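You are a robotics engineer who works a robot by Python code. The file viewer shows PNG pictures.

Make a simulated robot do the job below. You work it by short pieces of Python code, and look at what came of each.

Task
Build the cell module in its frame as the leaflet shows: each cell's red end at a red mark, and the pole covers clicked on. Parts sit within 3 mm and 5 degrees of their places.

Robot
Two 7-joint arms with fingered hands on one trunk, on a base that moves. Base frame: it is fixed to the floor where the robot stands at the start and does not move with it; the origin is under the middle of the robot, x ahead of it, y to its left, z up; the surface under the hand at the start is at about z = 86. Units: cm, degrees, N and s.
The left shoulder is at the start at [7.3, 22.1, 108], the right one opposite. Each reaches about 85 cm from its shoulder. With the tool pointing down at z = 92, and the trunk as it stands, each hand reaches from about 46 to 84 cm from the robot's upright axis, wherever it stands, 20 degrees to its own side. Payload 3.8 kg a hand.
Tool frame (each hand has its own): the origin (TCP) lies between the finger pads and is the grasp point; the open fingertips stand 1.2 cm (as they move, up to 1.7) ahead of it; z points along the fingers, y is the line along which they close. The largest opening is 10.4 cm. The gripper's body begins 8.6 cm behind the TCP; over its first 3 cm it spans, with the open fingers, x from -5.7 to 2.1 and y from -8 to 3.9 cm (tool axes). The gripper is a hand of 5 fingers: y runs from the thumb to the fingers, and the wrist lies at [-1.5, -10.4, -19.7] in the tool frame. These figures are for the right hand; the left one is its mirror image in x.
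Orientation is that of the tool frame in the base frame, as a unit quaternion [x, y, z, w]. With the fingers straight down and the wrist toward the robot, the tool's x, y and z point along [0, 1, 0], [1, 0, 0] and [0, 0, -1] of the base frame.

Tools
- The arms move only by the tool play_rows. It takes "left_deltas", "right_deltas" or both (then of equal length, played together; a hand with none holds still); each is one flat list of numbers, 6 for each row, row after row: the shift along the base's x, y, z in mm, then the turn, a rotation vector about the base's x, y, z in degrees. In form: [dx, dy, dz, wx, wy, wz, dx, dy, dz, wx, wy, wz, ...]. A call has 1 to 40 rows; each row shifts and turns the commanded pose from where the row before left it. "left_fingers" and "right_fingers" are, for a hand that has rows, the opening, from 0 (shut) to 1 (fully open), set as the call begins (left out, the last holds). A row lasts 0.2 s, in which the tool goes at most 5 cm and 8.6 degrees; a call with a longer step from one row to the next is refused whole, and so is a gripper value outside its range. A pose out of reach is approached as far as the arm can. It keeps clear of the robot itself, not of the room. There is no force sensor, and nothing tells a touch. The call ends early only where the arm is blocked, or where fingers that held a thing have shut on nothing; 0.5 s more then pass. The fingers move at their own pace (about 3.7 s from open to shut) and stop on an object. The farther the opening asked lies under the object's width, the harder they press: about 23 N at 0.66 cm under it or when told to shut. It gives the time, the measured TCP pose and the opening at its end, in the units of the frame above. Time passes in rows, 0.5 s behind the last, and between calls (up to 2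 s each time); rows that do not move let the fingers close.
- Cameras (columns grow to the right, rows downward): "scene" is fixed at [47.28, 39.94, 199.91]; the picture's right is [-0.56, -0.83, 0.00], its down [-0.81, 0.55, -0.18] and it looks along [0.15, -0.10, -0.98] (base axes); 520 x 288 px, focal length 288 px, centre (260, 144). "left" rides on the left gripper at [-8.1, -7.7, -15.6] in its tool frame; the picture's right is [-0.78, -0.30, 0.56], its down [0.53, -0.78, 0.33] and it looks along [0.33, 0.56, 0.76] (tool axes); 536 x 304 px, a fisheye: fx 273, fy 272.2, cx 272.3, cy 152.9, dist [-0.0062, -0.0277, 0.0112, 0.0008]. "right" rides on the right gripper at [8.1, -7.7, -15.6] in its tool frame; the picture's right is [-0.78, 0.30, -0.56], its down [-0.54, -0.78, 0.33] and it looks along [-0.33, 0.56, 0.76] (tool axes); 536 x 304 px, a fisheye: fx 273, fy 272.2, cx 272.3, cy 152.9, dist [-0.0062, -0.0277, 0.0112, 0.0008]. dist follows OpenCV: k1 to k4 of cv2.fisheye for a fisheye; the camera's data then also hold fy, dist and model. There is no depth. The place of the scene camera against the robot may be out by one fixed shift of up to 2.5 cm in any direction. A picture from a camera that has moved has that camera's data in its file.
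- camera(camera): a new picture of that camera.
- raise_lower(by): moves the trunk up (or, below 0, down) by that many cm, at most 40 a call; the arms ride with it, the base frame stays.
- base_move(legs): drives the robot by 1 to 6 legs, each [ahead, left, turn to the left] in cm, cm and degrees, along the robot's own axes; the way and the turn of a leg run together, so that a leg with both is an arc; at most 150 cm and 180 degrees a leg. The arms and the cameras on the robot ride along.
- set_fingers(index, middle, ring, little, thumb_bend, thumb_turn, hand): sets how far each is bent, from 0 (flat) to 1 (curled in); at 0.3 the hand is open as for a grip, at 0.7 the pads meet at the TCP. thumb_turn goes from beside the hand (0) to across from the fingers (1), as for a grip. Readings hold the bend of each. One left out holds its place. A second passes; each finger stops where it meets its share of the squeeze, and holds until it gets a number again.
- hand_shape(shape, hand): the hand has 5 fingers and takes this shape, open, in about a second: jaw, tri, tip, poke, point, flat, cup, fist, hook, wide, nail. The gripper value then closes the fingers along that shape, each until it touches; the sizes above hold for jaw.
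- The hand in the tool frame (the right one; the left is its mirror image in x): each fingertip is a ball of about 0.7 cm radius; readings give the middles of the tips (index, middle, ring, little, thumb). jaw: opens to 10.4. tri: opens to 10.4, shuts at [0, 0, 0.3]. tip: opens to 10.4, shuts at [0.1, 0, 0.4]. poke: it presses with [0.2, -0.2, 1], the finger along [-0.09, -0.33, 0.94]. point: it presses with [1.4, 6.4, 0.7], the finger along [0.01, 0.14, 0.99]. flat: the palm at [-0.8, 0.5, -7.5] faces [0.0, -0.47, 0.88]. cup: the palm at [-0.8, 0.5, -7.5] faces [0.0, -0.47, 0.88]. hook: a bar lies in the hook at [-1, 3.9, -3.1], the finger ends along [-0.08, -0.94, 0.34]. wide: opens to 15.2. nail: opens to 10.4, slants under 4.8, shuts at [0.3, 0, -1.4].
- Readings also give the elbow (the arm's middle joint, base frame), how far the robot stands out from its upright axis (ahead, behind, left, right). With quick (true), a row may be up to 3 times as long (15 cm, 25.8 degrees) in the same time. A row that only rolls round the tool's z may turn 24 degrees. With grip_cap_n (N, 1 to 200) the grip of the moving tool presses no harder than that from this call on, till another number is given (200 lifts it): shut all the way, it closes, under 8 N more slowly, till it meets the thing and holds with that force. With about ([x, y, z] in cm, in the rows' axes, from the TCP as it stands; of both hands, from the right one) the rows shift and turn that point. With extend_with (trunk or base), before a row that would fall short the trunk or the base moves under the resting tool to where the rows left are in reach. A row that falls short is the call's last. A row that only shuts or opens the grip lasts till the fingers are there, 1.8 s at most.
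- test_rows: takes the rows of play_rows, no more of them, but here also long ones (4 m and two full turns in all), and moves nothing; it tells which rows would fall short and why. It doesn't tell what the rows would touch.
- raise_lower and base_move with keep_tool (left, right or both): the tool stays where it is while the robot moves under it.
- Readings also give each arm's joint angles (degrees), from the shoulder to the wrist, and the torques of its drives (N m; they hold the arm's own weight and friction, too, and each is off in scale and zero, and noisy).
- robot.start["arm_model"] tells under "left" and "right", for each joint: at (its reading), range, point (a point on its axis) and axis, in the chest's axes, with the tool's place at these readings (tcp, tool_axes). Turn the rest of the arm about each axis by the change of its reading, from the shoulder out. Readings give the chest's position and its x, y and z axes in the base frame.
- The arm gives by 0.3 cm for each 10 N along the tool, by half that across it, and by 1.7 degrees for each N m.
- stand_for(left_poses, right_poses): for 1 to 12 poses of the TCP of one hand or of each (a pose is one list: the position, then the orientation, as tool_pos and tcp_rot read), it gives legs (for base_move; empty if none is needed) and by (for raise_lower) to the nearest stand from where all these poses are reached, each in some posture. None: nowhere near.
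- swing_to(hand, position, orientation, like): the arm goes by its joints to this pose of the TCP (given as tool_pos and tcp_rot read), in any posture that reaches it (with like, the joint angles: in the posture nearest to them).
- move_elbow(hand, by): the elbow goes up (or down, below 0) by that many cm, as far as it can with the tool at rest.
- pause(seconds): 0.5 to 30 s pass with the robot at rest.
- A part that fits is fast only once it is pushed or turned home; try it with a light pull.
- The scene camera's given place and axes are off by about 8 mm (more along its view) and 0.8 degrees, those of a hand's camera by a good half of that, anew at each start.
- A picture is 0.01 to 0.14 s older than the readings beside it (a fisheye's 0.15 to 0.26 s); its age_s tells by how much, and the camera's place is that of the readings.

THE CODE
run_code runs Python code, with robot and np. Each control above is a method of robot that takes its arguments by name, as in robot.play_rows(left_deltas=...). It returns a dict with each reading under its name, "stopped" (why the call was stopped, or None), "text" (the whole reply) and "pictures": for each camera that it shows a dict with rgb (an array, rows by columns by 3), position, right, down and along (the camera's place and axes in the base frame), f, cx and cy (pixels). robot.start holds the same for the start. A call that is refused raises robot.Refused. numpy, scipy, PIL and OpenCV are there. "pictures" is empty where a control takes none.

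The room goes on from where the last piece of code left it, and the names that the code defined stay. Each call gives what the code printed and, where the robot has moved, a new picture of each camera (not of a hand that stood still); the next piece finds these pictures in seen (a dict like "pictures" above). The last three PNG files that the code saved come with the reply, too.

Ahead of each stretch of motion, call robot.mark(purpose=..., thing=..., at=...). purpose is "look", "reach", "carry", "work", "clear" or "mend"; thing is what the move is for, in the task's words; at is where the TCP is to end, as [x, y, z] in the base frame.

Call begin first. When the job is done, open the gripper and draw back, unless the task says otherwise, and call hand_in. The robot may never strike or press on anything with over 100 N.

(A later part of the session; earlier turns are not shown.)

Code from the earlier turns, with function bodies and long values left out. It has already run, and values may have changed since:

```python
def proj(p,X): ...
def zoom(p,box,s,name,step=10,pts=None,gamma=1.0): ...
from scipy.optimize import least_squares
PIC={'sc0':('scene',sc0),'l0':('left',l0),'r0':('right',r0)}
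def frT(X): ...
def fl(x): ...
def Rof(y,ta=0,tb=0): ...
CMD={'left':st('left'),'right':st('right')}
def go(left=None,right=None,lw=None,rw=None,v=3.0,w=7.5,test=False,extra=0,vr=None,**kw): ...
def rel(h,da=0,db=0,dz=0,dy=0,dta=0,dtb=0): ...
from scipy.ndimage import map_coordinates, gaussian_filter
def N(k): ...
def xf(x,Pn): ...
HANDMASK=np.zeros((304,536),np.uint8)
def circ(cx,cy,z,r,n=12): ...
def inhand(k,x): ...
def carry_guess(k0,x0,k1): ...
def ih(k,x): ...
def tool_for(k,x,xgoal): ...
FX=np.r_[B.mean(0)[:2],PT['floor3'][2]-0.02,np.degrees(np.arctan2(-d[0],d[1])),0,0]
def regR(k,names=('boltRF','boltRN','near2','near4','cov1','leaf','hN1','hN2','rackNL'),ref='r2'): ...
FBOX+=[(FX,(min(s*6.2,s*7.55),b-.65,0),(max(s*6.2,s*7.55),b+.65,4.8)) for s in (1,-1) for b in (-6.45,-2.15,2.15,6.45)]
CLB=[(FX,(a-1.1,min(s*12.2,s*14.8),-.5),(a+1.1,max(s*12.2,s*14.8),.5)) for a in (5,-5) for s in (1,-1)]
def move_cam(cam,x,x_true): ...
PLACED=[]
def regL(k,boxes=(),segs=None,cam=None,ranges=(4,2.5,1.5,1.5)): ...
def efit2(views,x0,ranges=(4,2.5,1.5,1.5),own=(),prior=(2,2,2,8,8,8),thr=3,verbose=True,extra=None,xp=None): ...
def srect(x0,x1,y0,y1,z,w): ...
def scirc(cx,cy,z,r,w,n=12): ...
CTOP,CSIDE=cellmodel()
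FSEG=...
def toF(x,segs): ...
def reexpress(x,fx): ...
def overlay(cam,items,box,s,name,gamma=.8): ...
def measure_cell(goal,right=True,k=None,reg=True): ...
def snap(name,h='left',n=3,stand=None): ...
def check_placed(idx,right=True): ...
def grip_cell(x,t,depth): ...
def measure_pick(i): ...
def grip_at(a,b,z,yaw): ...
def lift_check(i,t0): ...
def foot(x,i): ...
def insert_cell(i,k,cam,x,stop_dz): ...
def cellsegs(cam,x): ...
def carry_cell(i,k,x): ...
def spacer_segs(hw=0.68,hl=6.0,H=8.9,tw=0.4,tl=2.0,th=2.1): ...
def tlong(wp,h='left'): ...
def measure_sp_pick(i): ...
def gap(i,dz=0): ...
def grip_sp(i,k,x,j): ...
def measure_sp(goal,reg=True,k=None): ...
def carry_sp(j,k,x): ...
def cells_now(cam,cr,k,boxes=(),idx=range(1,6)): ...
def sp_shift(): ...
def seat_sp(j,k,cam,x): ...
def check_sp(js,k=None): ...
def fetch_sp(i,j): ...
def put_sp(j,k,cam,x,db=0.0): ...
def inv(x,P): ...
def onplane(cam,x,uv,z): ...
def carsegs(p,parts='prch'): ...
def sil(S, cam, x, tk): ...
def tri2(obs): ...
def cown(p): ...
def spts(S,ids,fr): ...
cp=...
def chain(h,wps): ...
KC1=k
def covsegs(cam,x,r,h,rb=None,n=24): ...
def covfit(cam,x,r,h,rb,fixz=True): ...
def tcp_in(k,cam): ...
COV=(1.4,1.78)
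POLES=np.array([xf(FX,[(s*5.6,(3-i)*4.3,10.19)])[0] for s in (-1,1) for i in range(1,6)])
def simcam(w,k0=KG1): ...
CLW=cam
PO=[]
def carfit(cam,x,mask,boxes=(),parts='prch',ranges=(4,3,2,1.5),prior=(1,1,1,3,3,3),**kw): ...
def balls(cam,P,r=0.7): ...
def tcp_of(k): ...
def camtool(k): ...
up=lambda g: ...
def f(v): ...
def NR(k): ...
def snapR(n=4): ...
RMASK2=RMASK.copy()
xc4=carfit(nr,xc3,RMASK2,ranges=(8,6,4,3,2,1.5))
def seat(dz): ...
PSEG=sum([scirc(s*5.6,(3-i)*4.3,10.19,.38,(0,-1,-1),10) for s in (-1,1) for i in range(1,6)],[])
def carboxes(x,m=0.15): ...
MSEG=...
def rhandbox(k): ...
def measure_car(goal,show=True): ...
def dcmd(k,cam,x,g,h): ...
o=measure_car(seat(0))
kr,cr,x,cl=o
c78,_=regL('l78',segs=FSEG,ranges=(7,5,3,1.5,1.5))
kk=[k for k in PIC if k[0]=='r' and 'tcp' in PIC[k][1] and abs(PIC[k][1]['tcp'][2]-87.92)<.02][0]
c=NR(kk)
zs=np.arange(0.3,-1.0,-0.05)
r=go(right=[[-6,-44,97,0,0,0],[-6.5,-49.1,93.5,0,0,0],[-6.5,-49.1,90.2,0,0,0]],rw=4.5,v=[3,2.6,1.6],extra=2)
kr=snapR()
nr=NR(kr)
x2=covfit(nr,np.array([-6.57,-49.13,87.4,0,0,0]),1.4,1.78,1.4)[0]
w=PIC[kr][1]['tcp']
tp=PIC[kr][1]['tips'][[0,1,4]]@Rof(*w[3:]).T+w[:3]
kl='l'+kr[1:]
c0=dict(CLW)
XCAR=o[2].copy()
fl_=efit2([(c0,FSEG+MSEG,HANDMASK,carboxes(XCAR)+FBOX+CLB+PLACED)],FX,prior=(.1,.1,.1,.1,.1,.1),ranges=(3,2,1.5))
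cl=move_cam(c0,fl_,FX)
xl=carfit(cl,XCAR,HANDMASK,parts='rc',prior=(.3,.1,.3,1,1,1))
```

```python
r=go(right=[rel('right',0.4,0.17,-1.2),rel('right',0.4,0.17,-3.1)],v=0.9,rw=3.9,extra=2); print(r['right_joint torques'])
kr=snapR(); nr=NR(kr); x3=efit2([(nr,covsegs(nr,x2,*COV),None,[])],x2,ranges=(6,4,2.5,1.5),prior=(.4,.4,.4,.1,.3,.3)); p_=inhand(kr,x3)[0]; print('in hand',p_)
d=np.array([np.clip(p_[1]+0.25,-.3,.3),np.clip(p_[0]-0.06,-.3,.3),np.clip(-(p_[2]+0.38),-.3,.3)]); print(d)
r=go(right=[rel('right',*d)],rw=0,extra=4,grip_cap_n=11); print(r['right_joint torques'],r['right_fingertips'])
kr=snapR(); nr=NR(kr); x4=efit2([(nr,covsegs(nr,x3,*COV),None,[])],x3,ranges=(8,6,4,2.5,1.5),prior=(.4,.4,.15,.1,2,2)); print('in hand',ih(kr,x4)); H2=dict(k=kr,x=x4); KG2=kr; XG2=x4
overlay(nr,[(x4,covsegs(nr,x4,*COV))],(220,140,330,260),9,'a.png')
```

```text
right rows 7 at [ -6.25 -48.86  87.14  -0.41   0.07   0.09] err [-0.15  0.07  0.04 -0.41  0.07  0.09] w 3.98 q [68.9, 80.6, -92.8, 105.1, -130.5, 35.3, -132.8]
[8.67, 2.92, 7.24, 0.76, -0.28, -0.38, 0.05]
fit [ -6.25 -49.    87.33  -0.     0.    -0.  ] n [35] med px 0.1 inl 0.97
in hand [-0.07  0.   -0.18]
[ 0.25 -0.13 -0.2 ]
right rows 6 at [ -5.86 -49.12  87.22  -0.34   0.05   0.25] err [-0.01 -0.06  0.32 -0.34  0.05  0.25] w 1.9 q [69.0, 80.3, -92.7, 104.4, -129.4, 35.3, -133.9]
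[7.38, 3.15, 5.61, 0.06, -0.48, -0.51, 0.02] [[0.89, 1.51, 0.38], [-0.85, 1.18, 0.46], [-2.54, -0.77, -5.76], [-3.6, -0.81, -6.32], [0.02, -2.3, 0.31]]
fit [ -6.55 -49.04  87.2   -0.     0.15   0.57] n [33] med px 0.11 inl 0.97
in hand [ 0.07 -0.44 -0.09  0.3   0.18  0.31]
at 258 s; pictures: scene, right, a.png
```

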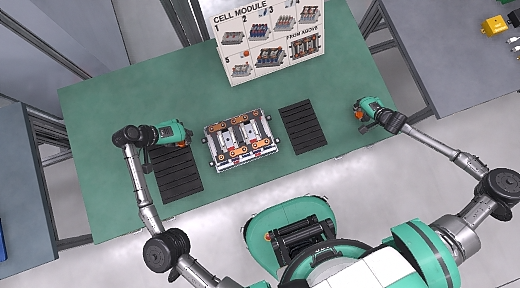

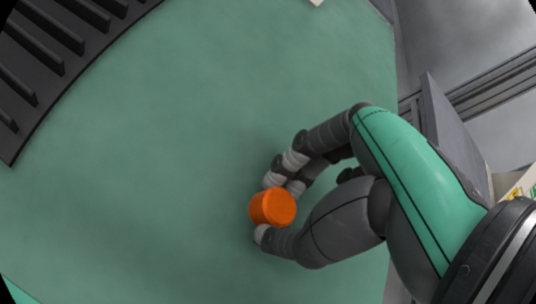

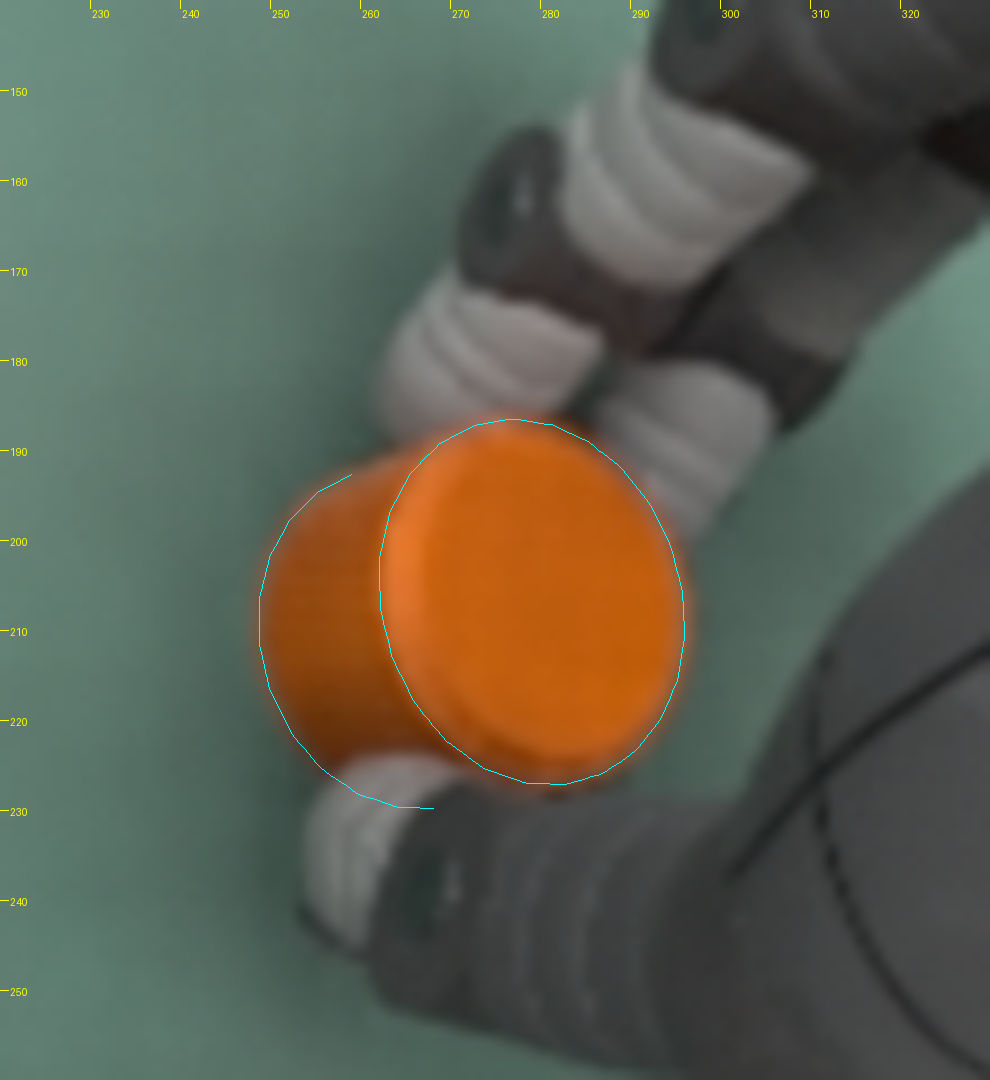

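```python
XCAR=np.array([-0.37,-0.31,96.15,0.3,0,0])
COL={'NL':xf(XCAR,[(-5.6,8.6,0)])[0],'FR':xf(XCAR,[(5.6,-8.6,0)])[0]}; print(COL)
def cseat(nm,dz,yaw): return np.r_[COL[nm]+[0,0,1.78+dz],yaw,0,0]
g=tool_for(kr,x4,cseat('FR',1.6,0)); g[0]+=0.15; g[1]+=0.1; print(g)
robot.mark(purpose='carry',thing='pole cover',at=fl(frT(g[:3]-[0,0,1.6])))
r=go(right=[rel('right',0,0,2.5),[-4,-42,98,0,0,0],g+[-1.2,-4,2.2,0,0,0],g],v=[1.2,2.8,3,1.5],extra=2); print(r['stopped'],r['right_fingertips'],r['right_joint torques'])
kr=snapR(6); nr=NR(kr); x=carry_guess(H2['k'],H2['x'],kr); x=efit2([(nr,covsegs(nr,x,*COV),None,[])],x,ranges=(6,4,2.5,1.5),prior=(.4,.4,.15,.1,5,5)); print('in hand',ih(kr,x))
overlay(nr,[(x,covsegs(nr,x,*COV)),(XCAR,sil(carsegs(cp),nr,XCAR,cp[13]))],(40,60,340,304),4,'a.png')
kl='l'+kr[1:]; snap(kl,n=8); zoom(N(kl),(190,10,260,75),14,'b.png',gamma=.7)
```

```text
{'NL': array([-6.01,  8.26, 96.15]), 'FR': array([ 5.27, -8.88, 96.15])}
[ 5.87 -8.85 99.44 -0.3  -0.18 -0.31]
right rows 23 at [ 5.79 -9.01 99.28 -0.5  -0.19 -0.43] err [-0.08 -0.16 -0.16 -0.2  -0.01 -0.12] w 1.74 q [86.1, 15.6, -89.3, 77.4, -130.9, 71.8, -110.9]
None [[0.89, 1.51, 0.38], [-0.85, 1.18, 0.46], [-2.57, -0.45, -6.55], [-3.67, -0.65, -7.03], [-0.06, -2.29, 0.29]] [18.45, -1.48, 8.48, 0.02, -0.55, -0.32, 0.05]
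fit [ 5.52 -8.92 99.61 -0.15  0.9   2.16] n [32] med px 0.16 inl 0.94
in hand [ 0.14 -0.33 -0.25  0.3   1.09  2.55]
at 263 s; pictures: scene, right, a.png, b.png
```

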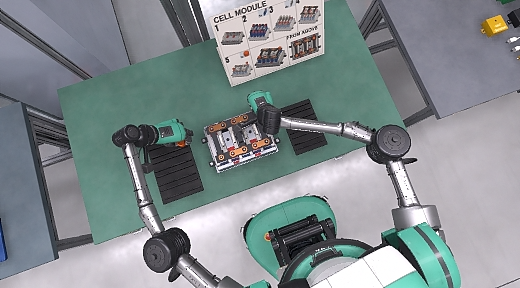

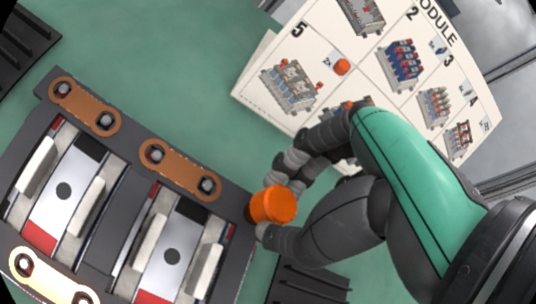

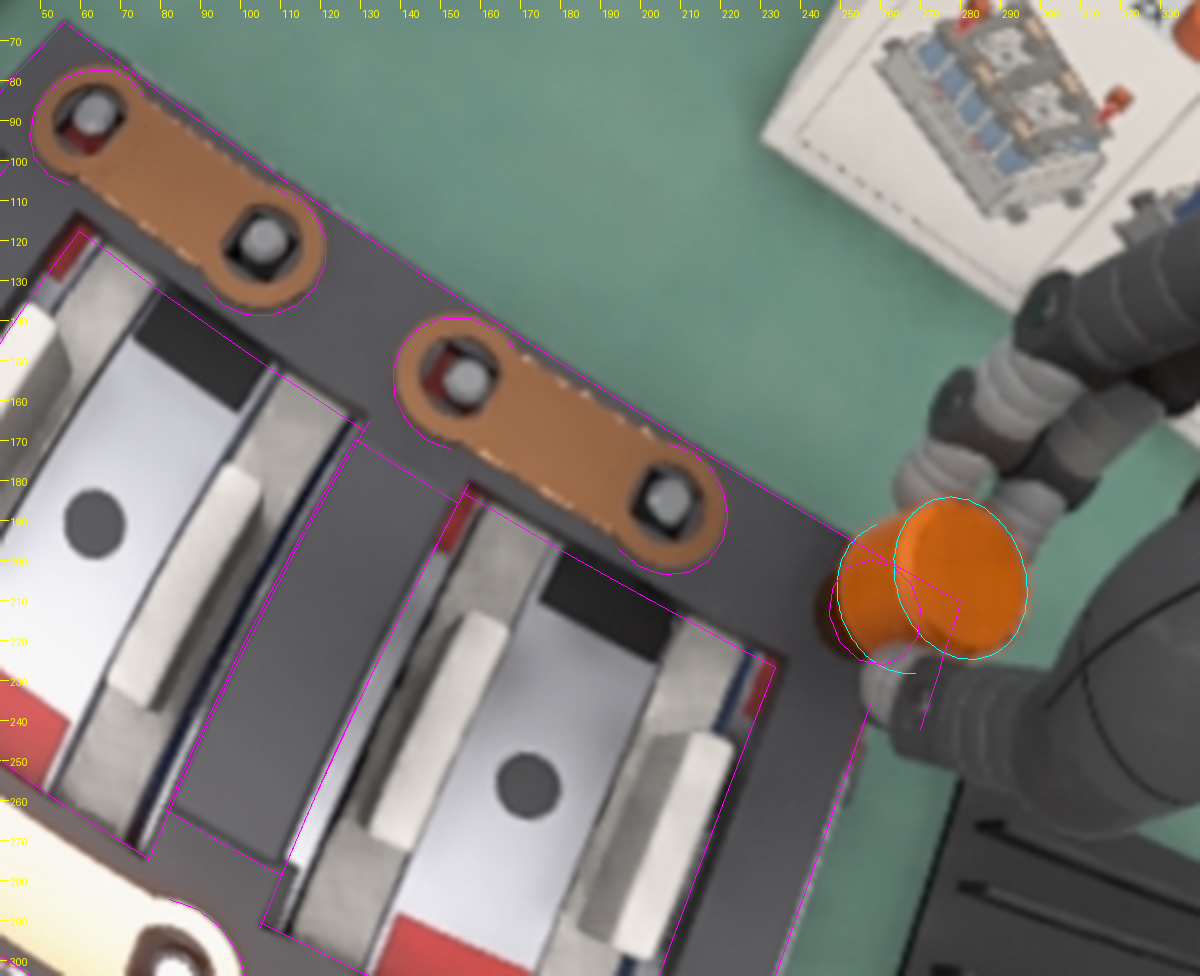

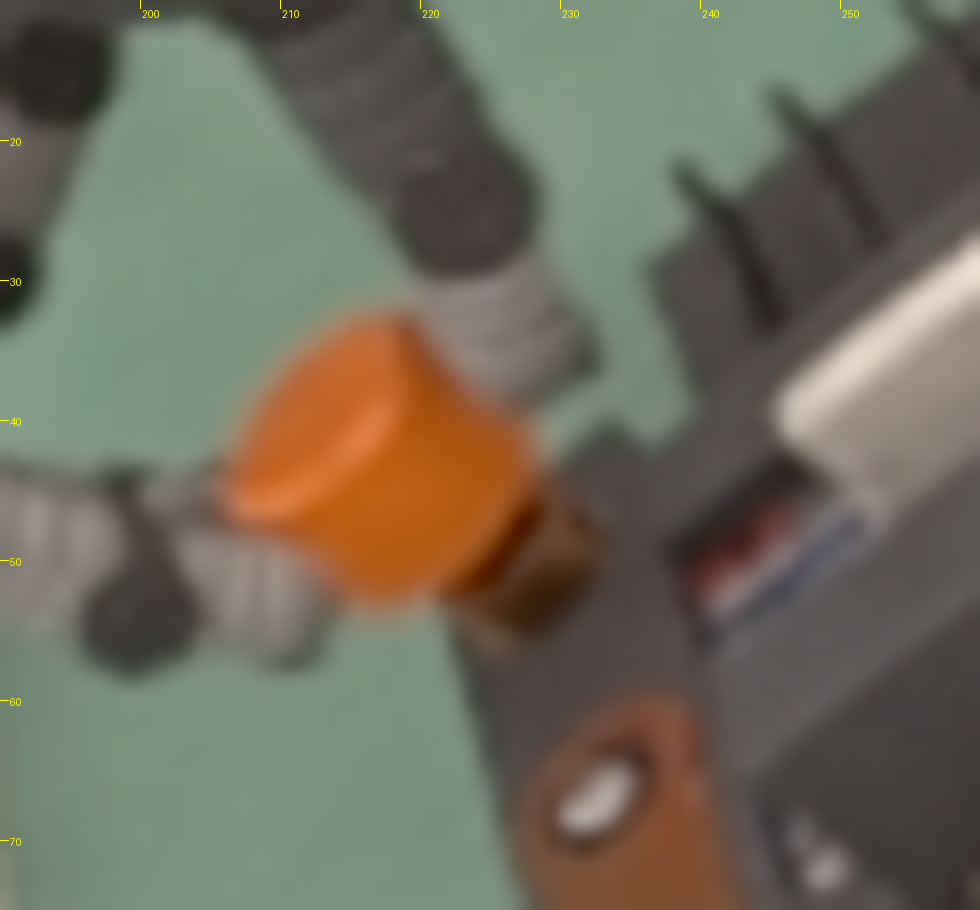

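```python
from scipy.spatial import ConvexHull
AN=np.linspace(0,2*np.pi,72,endpoint=False)
def covpts(sh):
    R,H,f=sh; return np.vstack([np.c_[r*np.cos(AN),r*np.sin(AN),z+0*AN] for r,z in [(R,-H),(R,-f),(R-.29*f,-.29*f),(R-f,0)]])
def covedges(cam,x,sh,rg,excl):
    uv=proj(cam,xf(x,covpts(sh))); h=uv[ConvexHull(uv).vertices]; h=np.vstack([h,h[:1]]); s=np.r_[0,np.cumsum(np.linalg.norm(np.diff(h,axis=0),axis=1))]
    t=np.arange(0,s[-1],1.5); I=lambda t:np.c_[np.interp(t%s[-1],s,h[:,0]),np.interp(t%s[-1],s,h[:,1])]; P=I(t); T_=I(t+.7)-I(t-.7); n=np.c_[T_[:,1],-T_[:,0]]; n/=np.linalg.norm(n,axis=1)[:,None]; n*=np.sign(((P-P.mean(0))*n).sum(1))[:,None]
    ss=np.arange(-rg-.5,rg+.51,.1); G=P[:,None]+ss[None,:,None]*n[:,None]; img=np.asarray(cam['rgb'],float); ch=img[...,0]-img[...,2]
    pr=map_coordinates(ch,[G[...,1]-.5,G[...,0]-.5],order=3,mode='nearest'); g=pr[:,:-10]-pr[:,10:]; j=g.argmax(1); E=P+ss[5:-5][j][:,None]*n; ok=(g.max(1)>10)&(j>0)&(j<g.shape[1]-1)
    for (u,v,r) in excl: ok&=np.linalg.norm(P-[u,v],axis=1)>r
    return E[ok],n[ok]
def covres(cam,x,sh,E,n): return (proj(cam,xf(x,covpts(sh)))@n.T).max(0)-(E*n).sum(1)
def covpose(views,x0,sh=None,prior=(.5,.5,.5,8,8),ranges=(5,3,2),fitsh=False):
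    sh=np.array(CSH if sh is None else sh,float); x=np.array(x0,float); idx=[0,1,2,4,5]; x00=x.copy(); sh0=sh.copy()
    for rg in ranges:
        ob=[covedges(c,x,sh,rg,ex) for c,ex in views]
        def f(v):
            y=x.copy(); y[idx]=v[:5]; s_=v[5:] if fitsh else sh
            return np.concatenate([covres(c,y,s_,*o_)/.3 for (c,_),o_ in zip(views,ob)]+[(v[:5]-x00[idx])/np.array(prior)]+([(s_-sh0)/.2] if fitsh else []))
        s=least_squares(f,np.r_[x[idx],sh] if fitsh else x[idx],loss='soft_l1'); x[idx]=s.x[:5]
        if fitsh: sh=s.x[5:]
    covpose.ob=ob; covpose.rms=[round(float(np.median(abs(covres(c,x,sh,*o_)))),2) for (c,_),o_ in zip(views,ob)]
    return (x,sh) if fitsh else x
CSH=(1.4,1.85,.25)
kh=[k for k in PIC if k[0]=='r' and 'tcp' in PIC[k][1] and abs(PIC[k][1]['tcp'][2]-90.11)<.02][0]
c1,_=regL(KC1,segs=FSEG,ranges=(8,5,3,1.5,1.5)); c79=regR('r79')
print(covpose([(c1,[]),(c79,[])],[16.93,-2.87,87.42,0,0,0],prior=(.5,.5,.3,.01,.01),fitsh=True),covpose.rms)
print(covpose([(NR(kh),[])],[-6.64,-49.06,87.45,0,0,0],prior=(.5,.5,.01,.01,.01),fitsh=True),covpose.rms)
print(covpose([(c1,[])],[16.93,-2.87,87.42,0,0,0],prior=(.5,.5,.01,.01,.01),fitsh=True),covpose.rms)
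```

```text
fit [-0.32 -0.1  86.29  0.06 -0.07  0.01] n [32] med px 0.1 inl 1.0
regR 6 [ 0.03  0.03  0.04 -0.02 -0.    0.01]
(array([16.85, -2.96, 87.5 ,  0.  , -0.  , -0.  ]), array([ 1.37,  1.8 , -0.  ])) [0.1, 0.19]
(array([ -6.64, -49.06,  87.45,   0.  ,   0.  ,  -0.  ]), array([1.39, 1.8 , 0.06])) [0.11]
(array([16.9 , -2.91, 87.42,  0.  ,  0.  ,  0.  ]), array([1.38, 1.83, 0.03])) [0.1]
at 263 s; pictures: none, as the robot has not moved
```

```python
CSH=(1.39,1.81,0.04)
def regcar(n,mask,boxes=(),ranges=(5,3,2,1.5,1.5),prior=(.3,.3,.3,.4,.4,.4),skip=None):
    S=carsegs(cp,'r')+[s for s in carsegs(cp,'c') if skip is None or np.sign(s[0][0]) not in skip]+[s for s in carsegs(cp,'p') if s[0][0]>7 and s[1][0]>7]
    fx=efit2([(n,toF(XCAR,S),mask,list(boxes)+[(XCAR,lo,hi) for lo,hi in cown(cp)]+PLACED[5:]),(n,FSEG+MSEG,mask,list(boxes)+carboxes(XCAR)+FBOX+CLB+PLACED)],FX,prior=prior,ranges=ranges)
    return move_cam(n,fx,FX),fx
def tipex(cam,k,camk,rr=0.85,which=(0,1,4)):
    h=PIC[k][0]; n=N(k) if h=='left' else NR(k); w=PIC[k][1]['tcp']; M=np.stack([camk[a] for a in ('right','down','along')],1)@np.stack([n[a] for a in ('right','down','along')],0)
    tp=(PIC[k][1]['tips'][list(which)]@Rof(*w[3:]).T+w[:3]-n['position'])@M.T+camk['position']; uv=proj(cam,tp)
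    return [(u,v,rr*290/np.linalg.norm(p-cam['position'])) for (u,v),p in zip(uv,tp)]
covbox=lambda x:[(x,(-1.5,-1.5,-1.9),(1.5,1.5,.1))]
def measure_c2(goal,ex=True):
    kr=snapR(6); nr=NR(kr); kl='l'+kr[1:]; snap(kl,n=8); x=carry_guess(H2['k'],H2['x'],kr) if ex else H2['xw'].copy()
    er=tipex(nr,kr,nr,1.0,(4,))+[(283,234,9)] if ex else []
    x=covpose([(nr,er)],x,prior=(.5,.5,.2,8,8),ranges=(7,4,2)); H2.update(k=kr,x=x); print('in hand',ih(kr,x).round(2),covpose.rms)
    cr,fx=regcar(nr,RMASK2,covbox(x),skip=(1,)); x=reexpress(x,fx); print('right only',(x-goal).round(2))
    c0=dict(CLW); c0['rgb']=PIC[kl][1]['rgb']; c0['flt']=PIC[kl][1]['flt']; cl,_=regcar(c0,HANDMASK,rhandbox(kr),ranges=(3,2,1.5),prior=(.1,.1,.1,.1,.1,.1),skip=(1,))
    x=covpose([(cr,er),(cl,tipex(cl,kr,cr,.7,(0,4)) if ex else [])],x); b=xf(x,[(0,0,-1.81)])[0]-xf(goal,[(0,0,-1.81)])[0]
    print('both',(x-goal).round(2),'rim',b.round(2),covpose.rms); H2['xw']=x
    S=circ(0,0,0,1.39,24)+circ(0,0,-1.81,1.39,24); CS=carsegs(cp)+circ(5.6,-8.6,0,.97,16)
    overlay(cr,[(x,S),(XCAR,CS)],(170,150,320,270),7.5,'a.png',gamma=.7); overlay(cl,[(x,S),(XCAR,CS)],(190,15,260,80),14,'b.png',gamma=.7)
    return kr,cr,x,cl
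def cseat(nm,dz,yaw=0): return np.r_[COL[nm]+[0,0,1.81+dz],yaw,0,0]
o=measure_c2(cseat('FR',0))
```

```text
in hand [ 0.23 -0.42 -0.36  0.3  -1.33 -0.66] [0.11]
fit [-0.41 -0.28 86.25  0.13  0.19  0.88] n [115, 191] med px 0.3 inl 0.75
right only [ 0.03  0.07  1.73 -0.17 -1.73 -1.9 ]
fit [-0.37 -0.37 86.08 -0.03  0.06  0.02] n [126, 225] med px 0.19 inl 0.94
both [ 0.08  0.01  1.64 -0.17 -1.49 -1.63] rim [ 0.14 -0.03  1.64] [0.19, 0.25]
at 263 s; pictures: a.png, b.png
```

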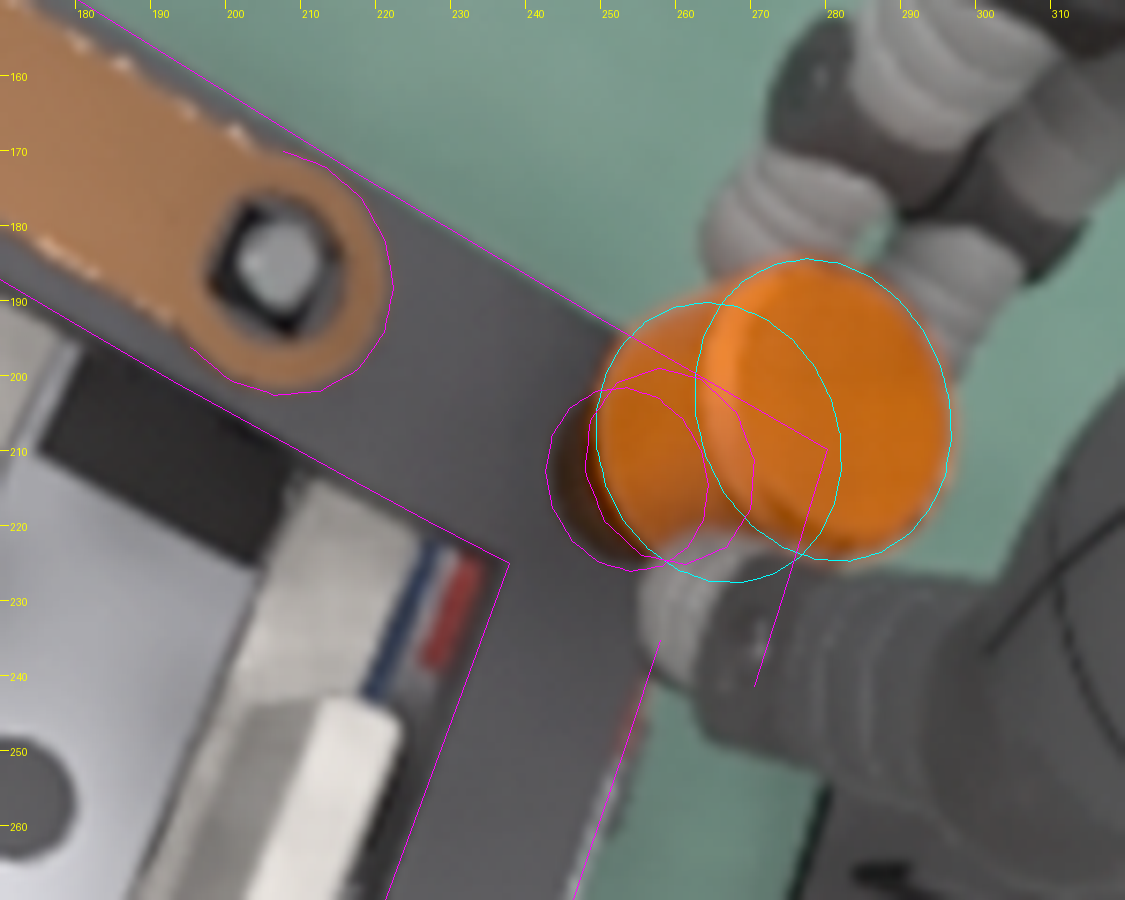

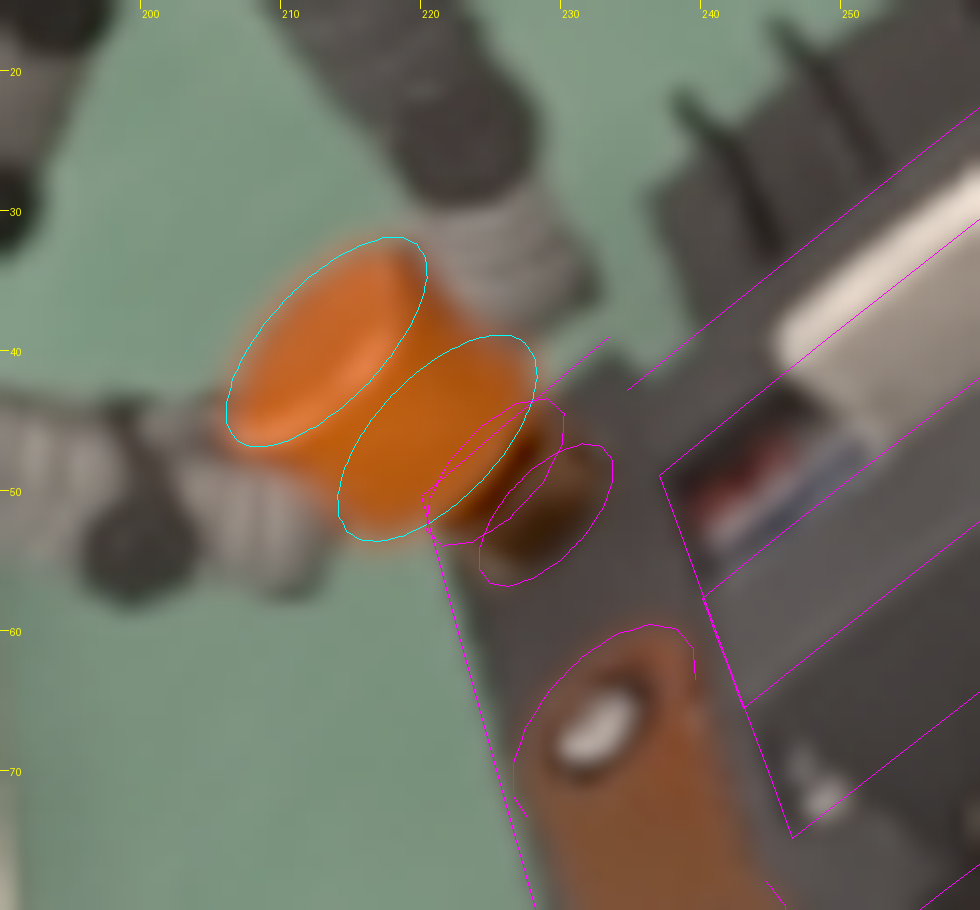

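```python
kr,cr,x,cl=o; xa=x.copy(); off=np.array([-0.03,0,0,0,-0.5,-0.7])
g1=dcmd(kr,cr,xa,cseat('FR',1.15,x[3])+off,'right'); g2=dcmd(kr,cr,xa,cseat('FR',0.4,x[3])+off,'right'); print(g1-CMD['right'])
r=go(right=[g1,g2],v=0.3,w=0.8,extra=2); print(r['stopped'],r['right_joint torques'],r['right_fingertips']); o=measure_c2(cseat('FR',0))
```

```text
[-0.12 -0.01 -0.5   0.    0.99  0.93]
right rows 8 at [ 5.51 -8.92 98.22 -0.41  0.58  0.56] err [-0.24 -0.05  0.03 -0.11 -0.23 -0.05] w 1.74 q [85.0, 15.8, -89.6, 77.3, -131.0, 70.7, -110.5]
None [17.39, -0.03, 8.47, 1.34, -0.54, -0.33, 0.1] [[0.89, 1.51, 0.38], [-0.85, 1.18, 0.46], [-2.57, -0.45, -6.55], [-3.67, -0.65, -7.03], [-0.06, -2.29, 0.29]]
in hand [ 0.19 -0.37 -0.3   0.3  -1.13 -0.43] [0.11]
fit [-0.58 -0.16 86.19  0.31  0.3   0.82] n [113, 191] med px 0.28 inl 0.72
right only [-0.1   0.11  0.56 -0.23 -0.85 -0.8 ]
fit [-0.38 -0.36 86.09 -0.02  0.08  0.02] n [118, 225] med px 0.2 inl 0.94
both [-0.06  0.07  0.48 -0.23 -0.88 -0.83] rim [-0.03  0.04  0.48] [0.19, 0.2]
at 265 s; pictures: scene, right, a.png, b.png
```

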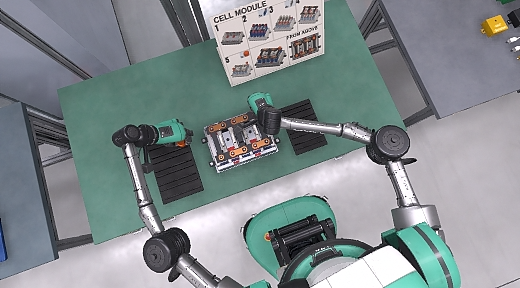

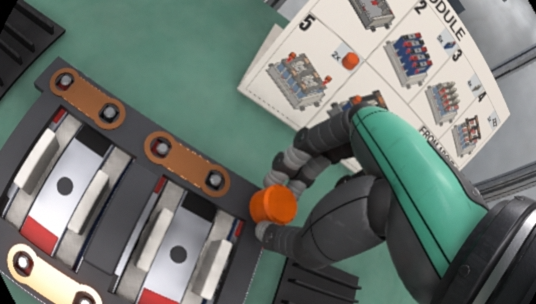

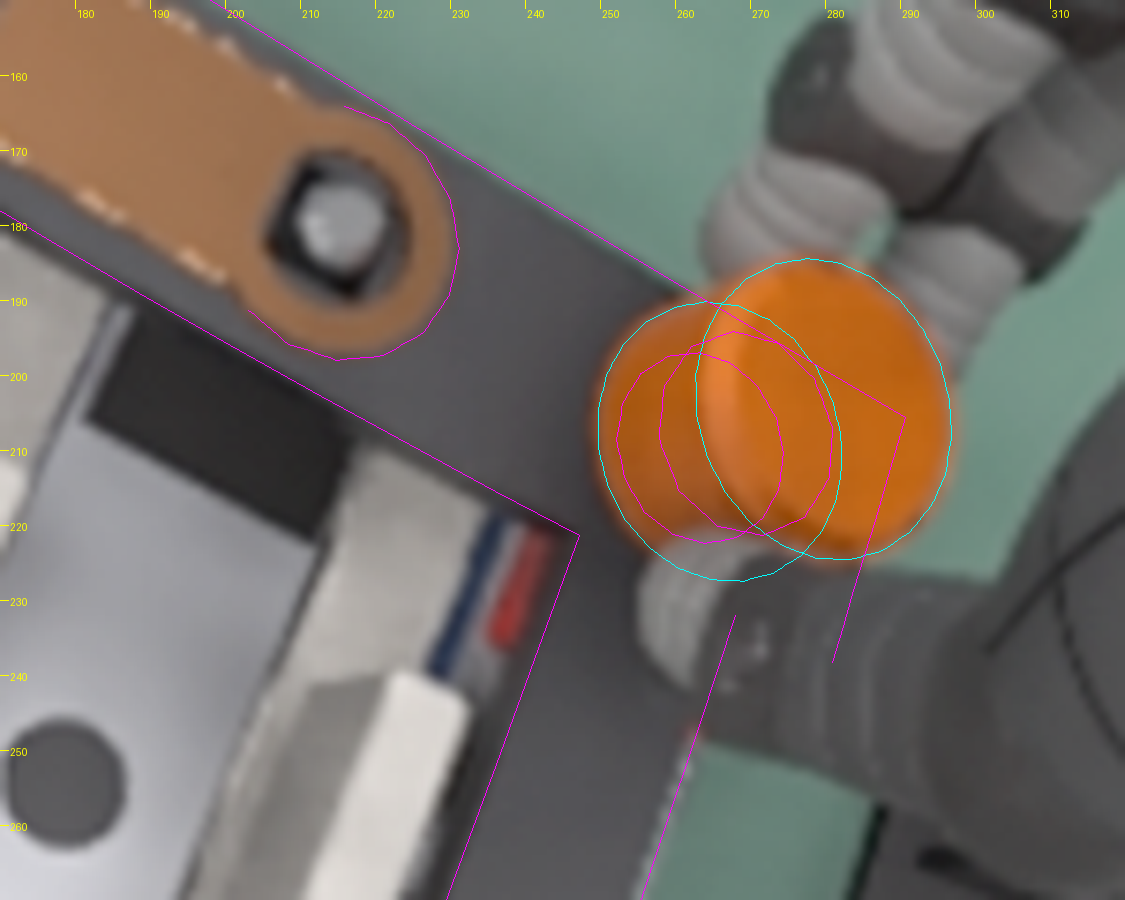

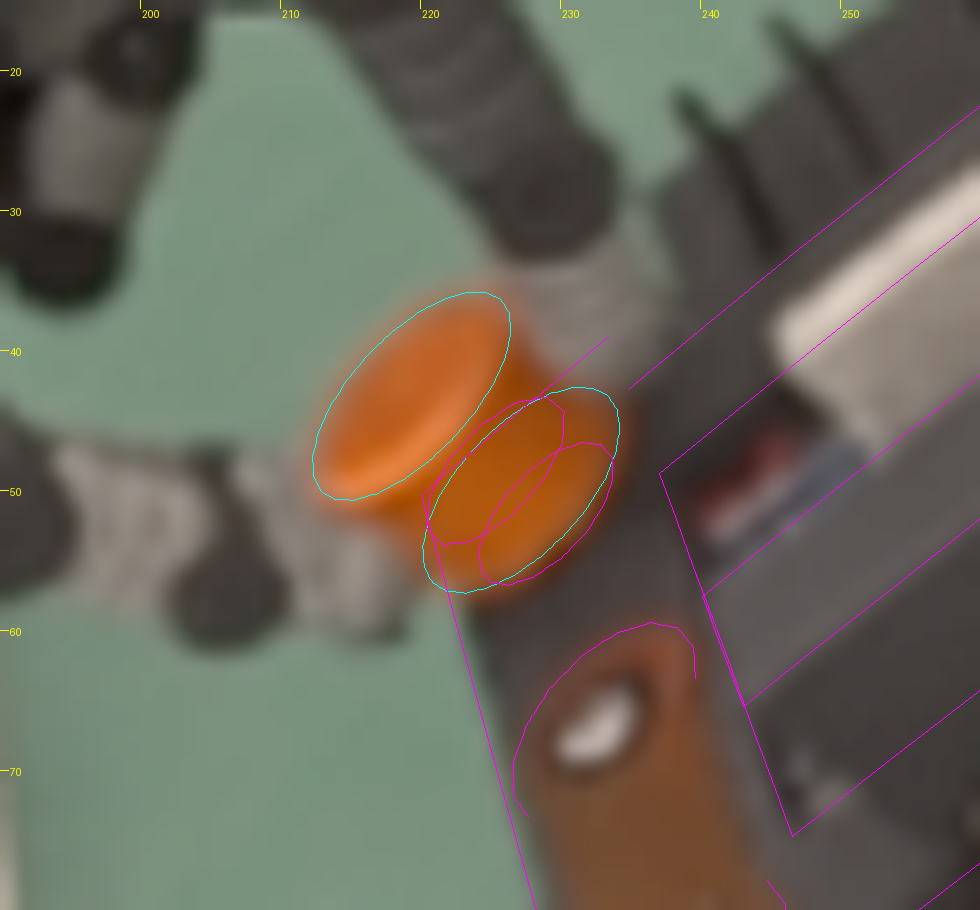

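```python
robot.mark(purpose='work',thing='pole cover',at=fl(frT(rel('right',dz=-0.6)[:3])))
r=go(right=[rel('right',0.04,-0.03,-1.05,0,0.3,0.3)],v=0.3,extra=2,grip_cap_n=17); print(r['stopped'],r['right_joint torques'],r['right_fingertips']); o=measure_c2(cseat('FR',0))
```

```text
right rows 7 at [ 5.59 -8.79 97.82 -0.5   1.29  0.74] err [-0.2   0.1   0.68 -0.2   0.18 -0.18] w 1.62 q [84.5, 15.6, -89.5, 76.3, -130.6, 69.8, -110.8]
None [11.72, -1.22, 3.89, 0.31, 0.19, -0.21, -0.12] [[0.84, 1.32, 0.37], [-1.0, 1.06, 0.38], [-2.57, -0.45, -6.55], [-3.67, -0.65, -7.03], [-0.07, -2.05, 0.36]]
in hand [ 0.15 -0.41 -0.31  0.31 -1.87 -1.8 ] [0.09]
fit [-0.52 -0.17 86.12  0.32  0.49  1.11] n [109, 175] med px 0.3 inl 0.71
right only [-0.13  0.1   0.19 -0.29 -1.19 -2.15]
fit [-0.27 -0.34 86.02 -0.05  0.04  0.04] n [114, 196] med px 0.19 inl 0.92
both [-0.07  0.04  0.08 -0.29 -0.55 -2.21] rim [-0.    0.02  0.08] [0.16, 0.26]
at 266 s; pictures: scene, right, a.png, b.png
```

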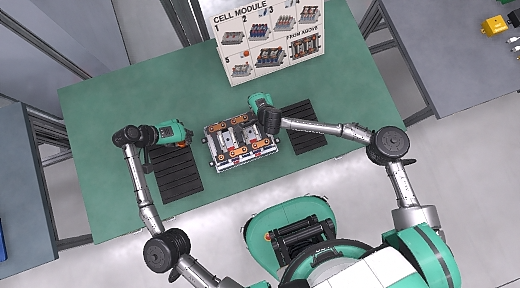

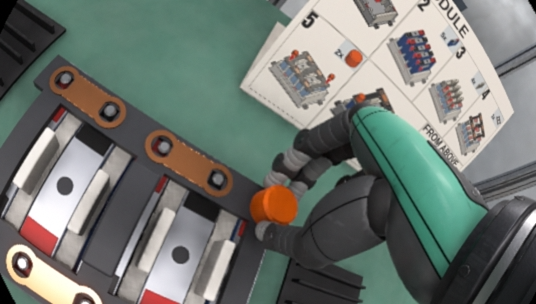

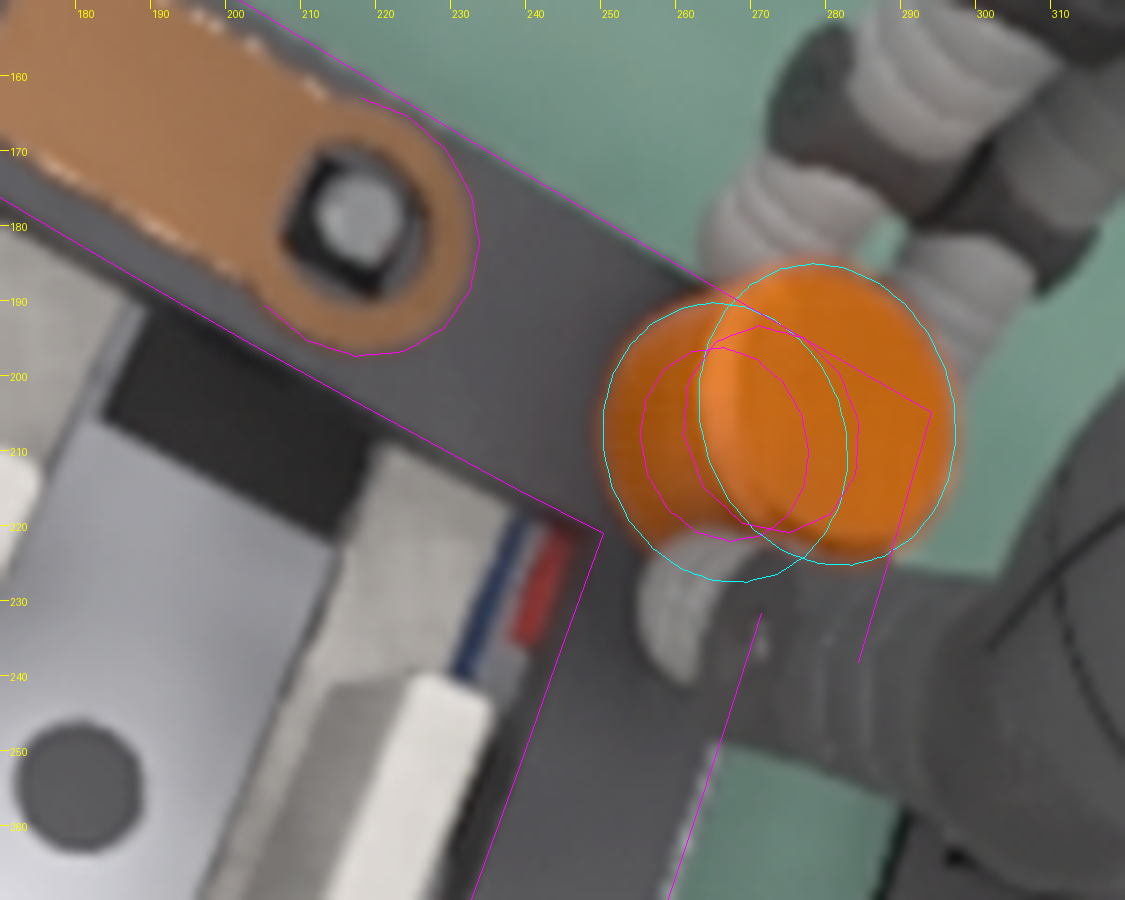

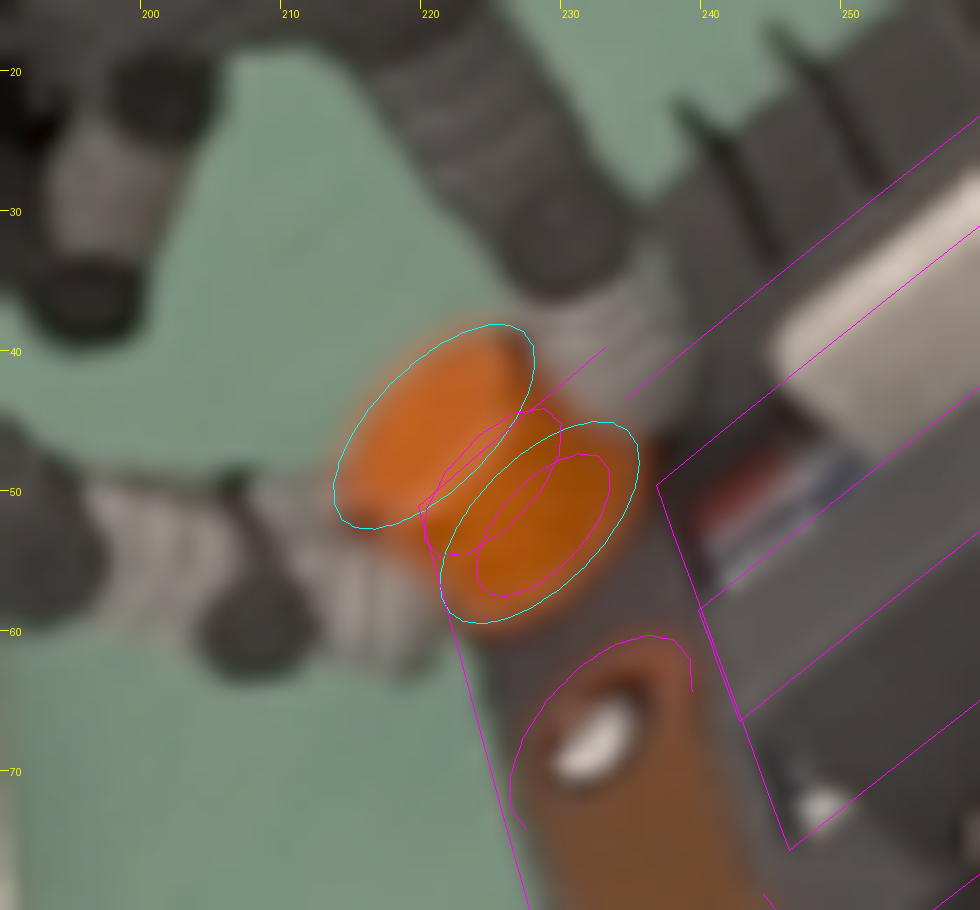

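```python
r=go(right=[rel('right',0,0,-0.6)],v=0.3,extra=2); print(r['stopped'],r['right_joint torques'],r['right_fingertips']); o=measure_c2(cseat('FR',0))
```

```text
right rows 5 at [ 5.63 -8.87 97.74 -0.41  1.29  0.74] err [-0.17  0.03  1.2  -0.11  0.18 -0.18] w 1.6 q [84.4, 15.6, -89.5, 76.2, -130.7, 69.6, -110.8]
None [6.26, -1.16, 0.98, -0.63, 0.85, -0.04, -0.18] [[0.88, 1.25, 0.33], [-0.91, 1.14, 0.28], [-2.57, -0.45, -6.55], [-3.67, -0.65, -7.03], [-0.07, -2.05, 0.36]]
in hand [ 0.24 -0.44 -0.35  0.32 -3.14 -3.51] [0.1]
fit [-0.54 -0.33 86.17  0.36  0.49  1.13] n [107, 188] med px 0.29 inl 0.73
right only [-0.18  0.14  0.23 -0.41 -2.34 -3.83]
fit [-0.2  -0.32 85.98 -0.04  0.03  0.06] n [114, 197] med px 0.2 inl 0.93
both [-0.07  0.03  0.07 -0.41 -0.65 -2.26] rim [-0.    0.01  0.07] [0.15, 0.2]
at 268 s; pictures: scene, a.png, b.png
```

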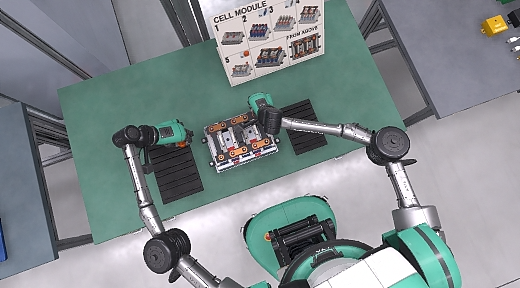

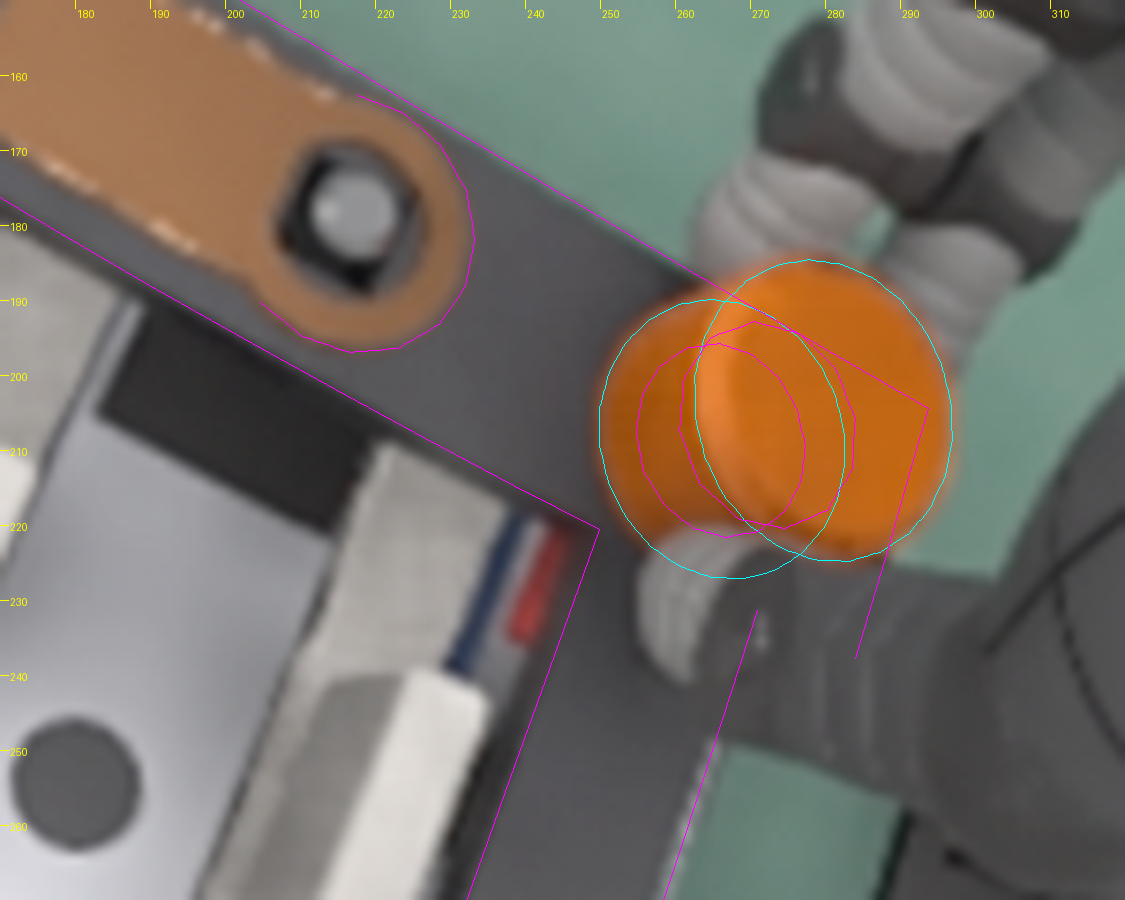

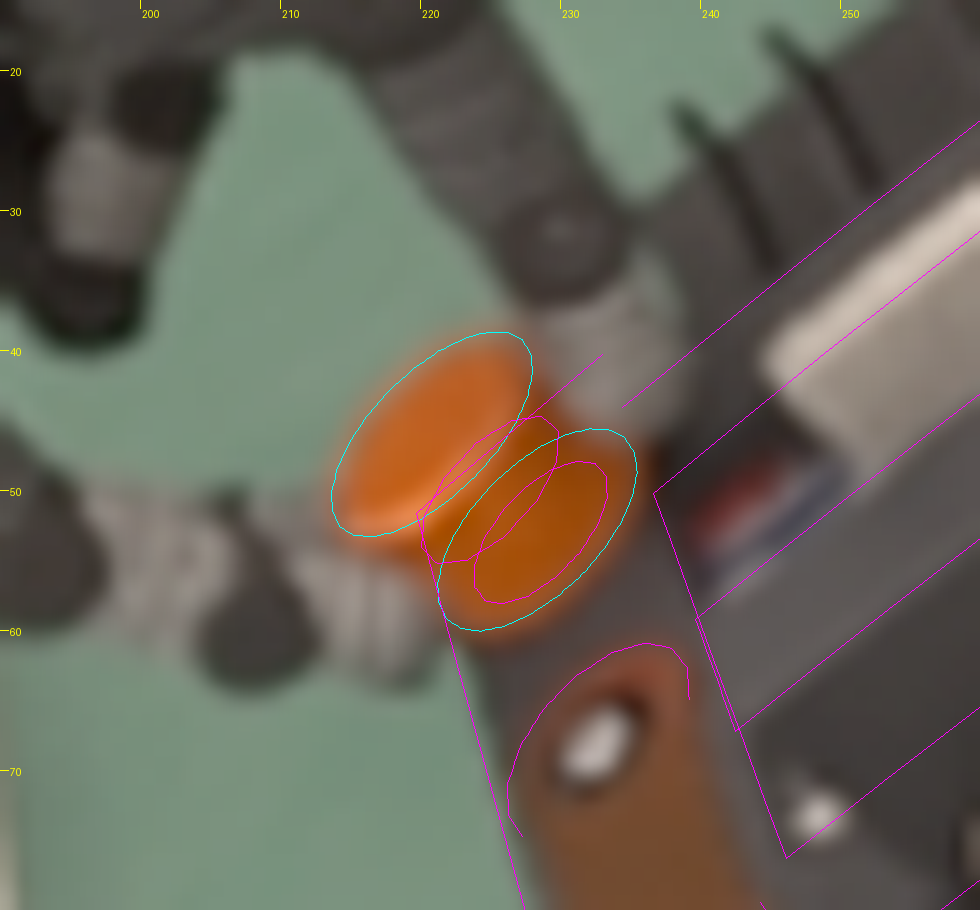

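```python
OP=o
r=go(right=[rel('right',0,0,1.58)],v=0.45,extra=2); print(r['stopped'],r['right_joint torques'],r['right_fingertips']); o=measure_c2(cseat('FR',0))
def car_vs_frame(kr,kl,boxesR=(),boxesL=(),cl0=None):
    nr=NR(kr); fx=efit2([(nr,FSEG+MSEG,RMASK2,list(boxesR)+carboxes(XCAR,.4)+FBOX+PLACED)],FX,prior=(.3,.3,.3,.6,.6,.6),ranges=(5,3,2,1.5,1.5),verbose=False); cr=move_cam(nr,fx,FX)
    c0=dict(CLW) if cl0 is None else cl0; c0['rgb']=PIC[kl][1]['rgb']; c0['flt']=PIC[kl][1]['flt']
    f2=efit2([(c0,FSEG+MSEG,HANDMASK,list(boxesL)+carboxes(XCAR,.4)+FBOX+CLB+PLACED)],FX,prior=(.2,.2,.2,.2,.2,.2),ranges=(4,3,2,1.5),verbose=False); cl=move_cam(c0,f2,FX)
    x=efit2([(cr,carsegs(cp,'r'),RMASK2,list(boxesR)),(cl,carsegs(cp,'r'),HANDMASK,list(boxesL))],XCAR,own=cown(cp),ranges=(4,3,2,1.5),prior=(.5,.5,.5,2,2,2),verbose=False); print('carrier',(x-XCAR).round(2),'corner z FR/NL',(xf(x,[(5.6,-8.6,0),(-5.6,8.6,0)])[:,2]-XCAR[2]).round(2)); return cr,cl,x
for oo in (OP,o):
    kr=oo[0]; cr,cl,xx=car_vs_frame(kr,'l'+kr[1:],covbox(oo[2]),rhandbox(kr))
    print('cover',(covpose([(cr,tipex(cr,kr,cr,1.0,(4,))+[(283,234,9)]),(cl,tipex(cl,kr,cr,.7,(0,4)))],oo[2])-cseat('FR',0)).round(2))
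```

```text
right rows 7 at [ 5.65 -9.   98.15 -0.5   0.9   0.61] err [-0.14 -0.11  0.03 -0.2  -0.21 -0.31] w 1.6 q [85.0, 15.8, -89.6, 77.0, -130.5, 70.5, -110.6]
None [18.84, -1.5, 9.08, 1.3, -0.48, -0.87, 0.15] [[0.85, 1.32, 0.39], [-0.91, 1.14, 0.28], [-2.57, -0.45, -6.55], [-3.67, -0.65, -7.03], [0.09, -2.11, 0.27]]
in hand [ 0.27 -0.41 -0.32  0.32 -2.5  -2.36] [0.1]
fit [-0.16 -0.4  86.22  0.51 -0.18 -0.52] n [101, 187] med px 0.29 inl 0.73
right only [-0.11  0.11  0.35 -0.57 -1.46 -1.14]
fit [-0.37 -0.31 86.11  0.05 -0.04  0.02] n [114, 224] med px 0.11 inl 0.86
both [-0.12  0.13  0.37 -0.57 -1.72 -1.45] rim [-0.08  0.07  0.37] [0.1, 0.1]
carrier [-0.05  0.08  0.04 -0.37  0.13  0.3 ] corner z FR/NL [-0.01  0.09]
cover [-0.11  0.08  0.04 -0.41 -1.15 -2.23]
carrier [-0.04  0.07  0.21 -0.24 -0.86  0.12] corner z FR/NL [0.33 0.09]
cover [-0.07  0.1   0.4  -0.57 -1.15 -1.65]
at 269 s; pictures: scene, right, a.png, b.png
```

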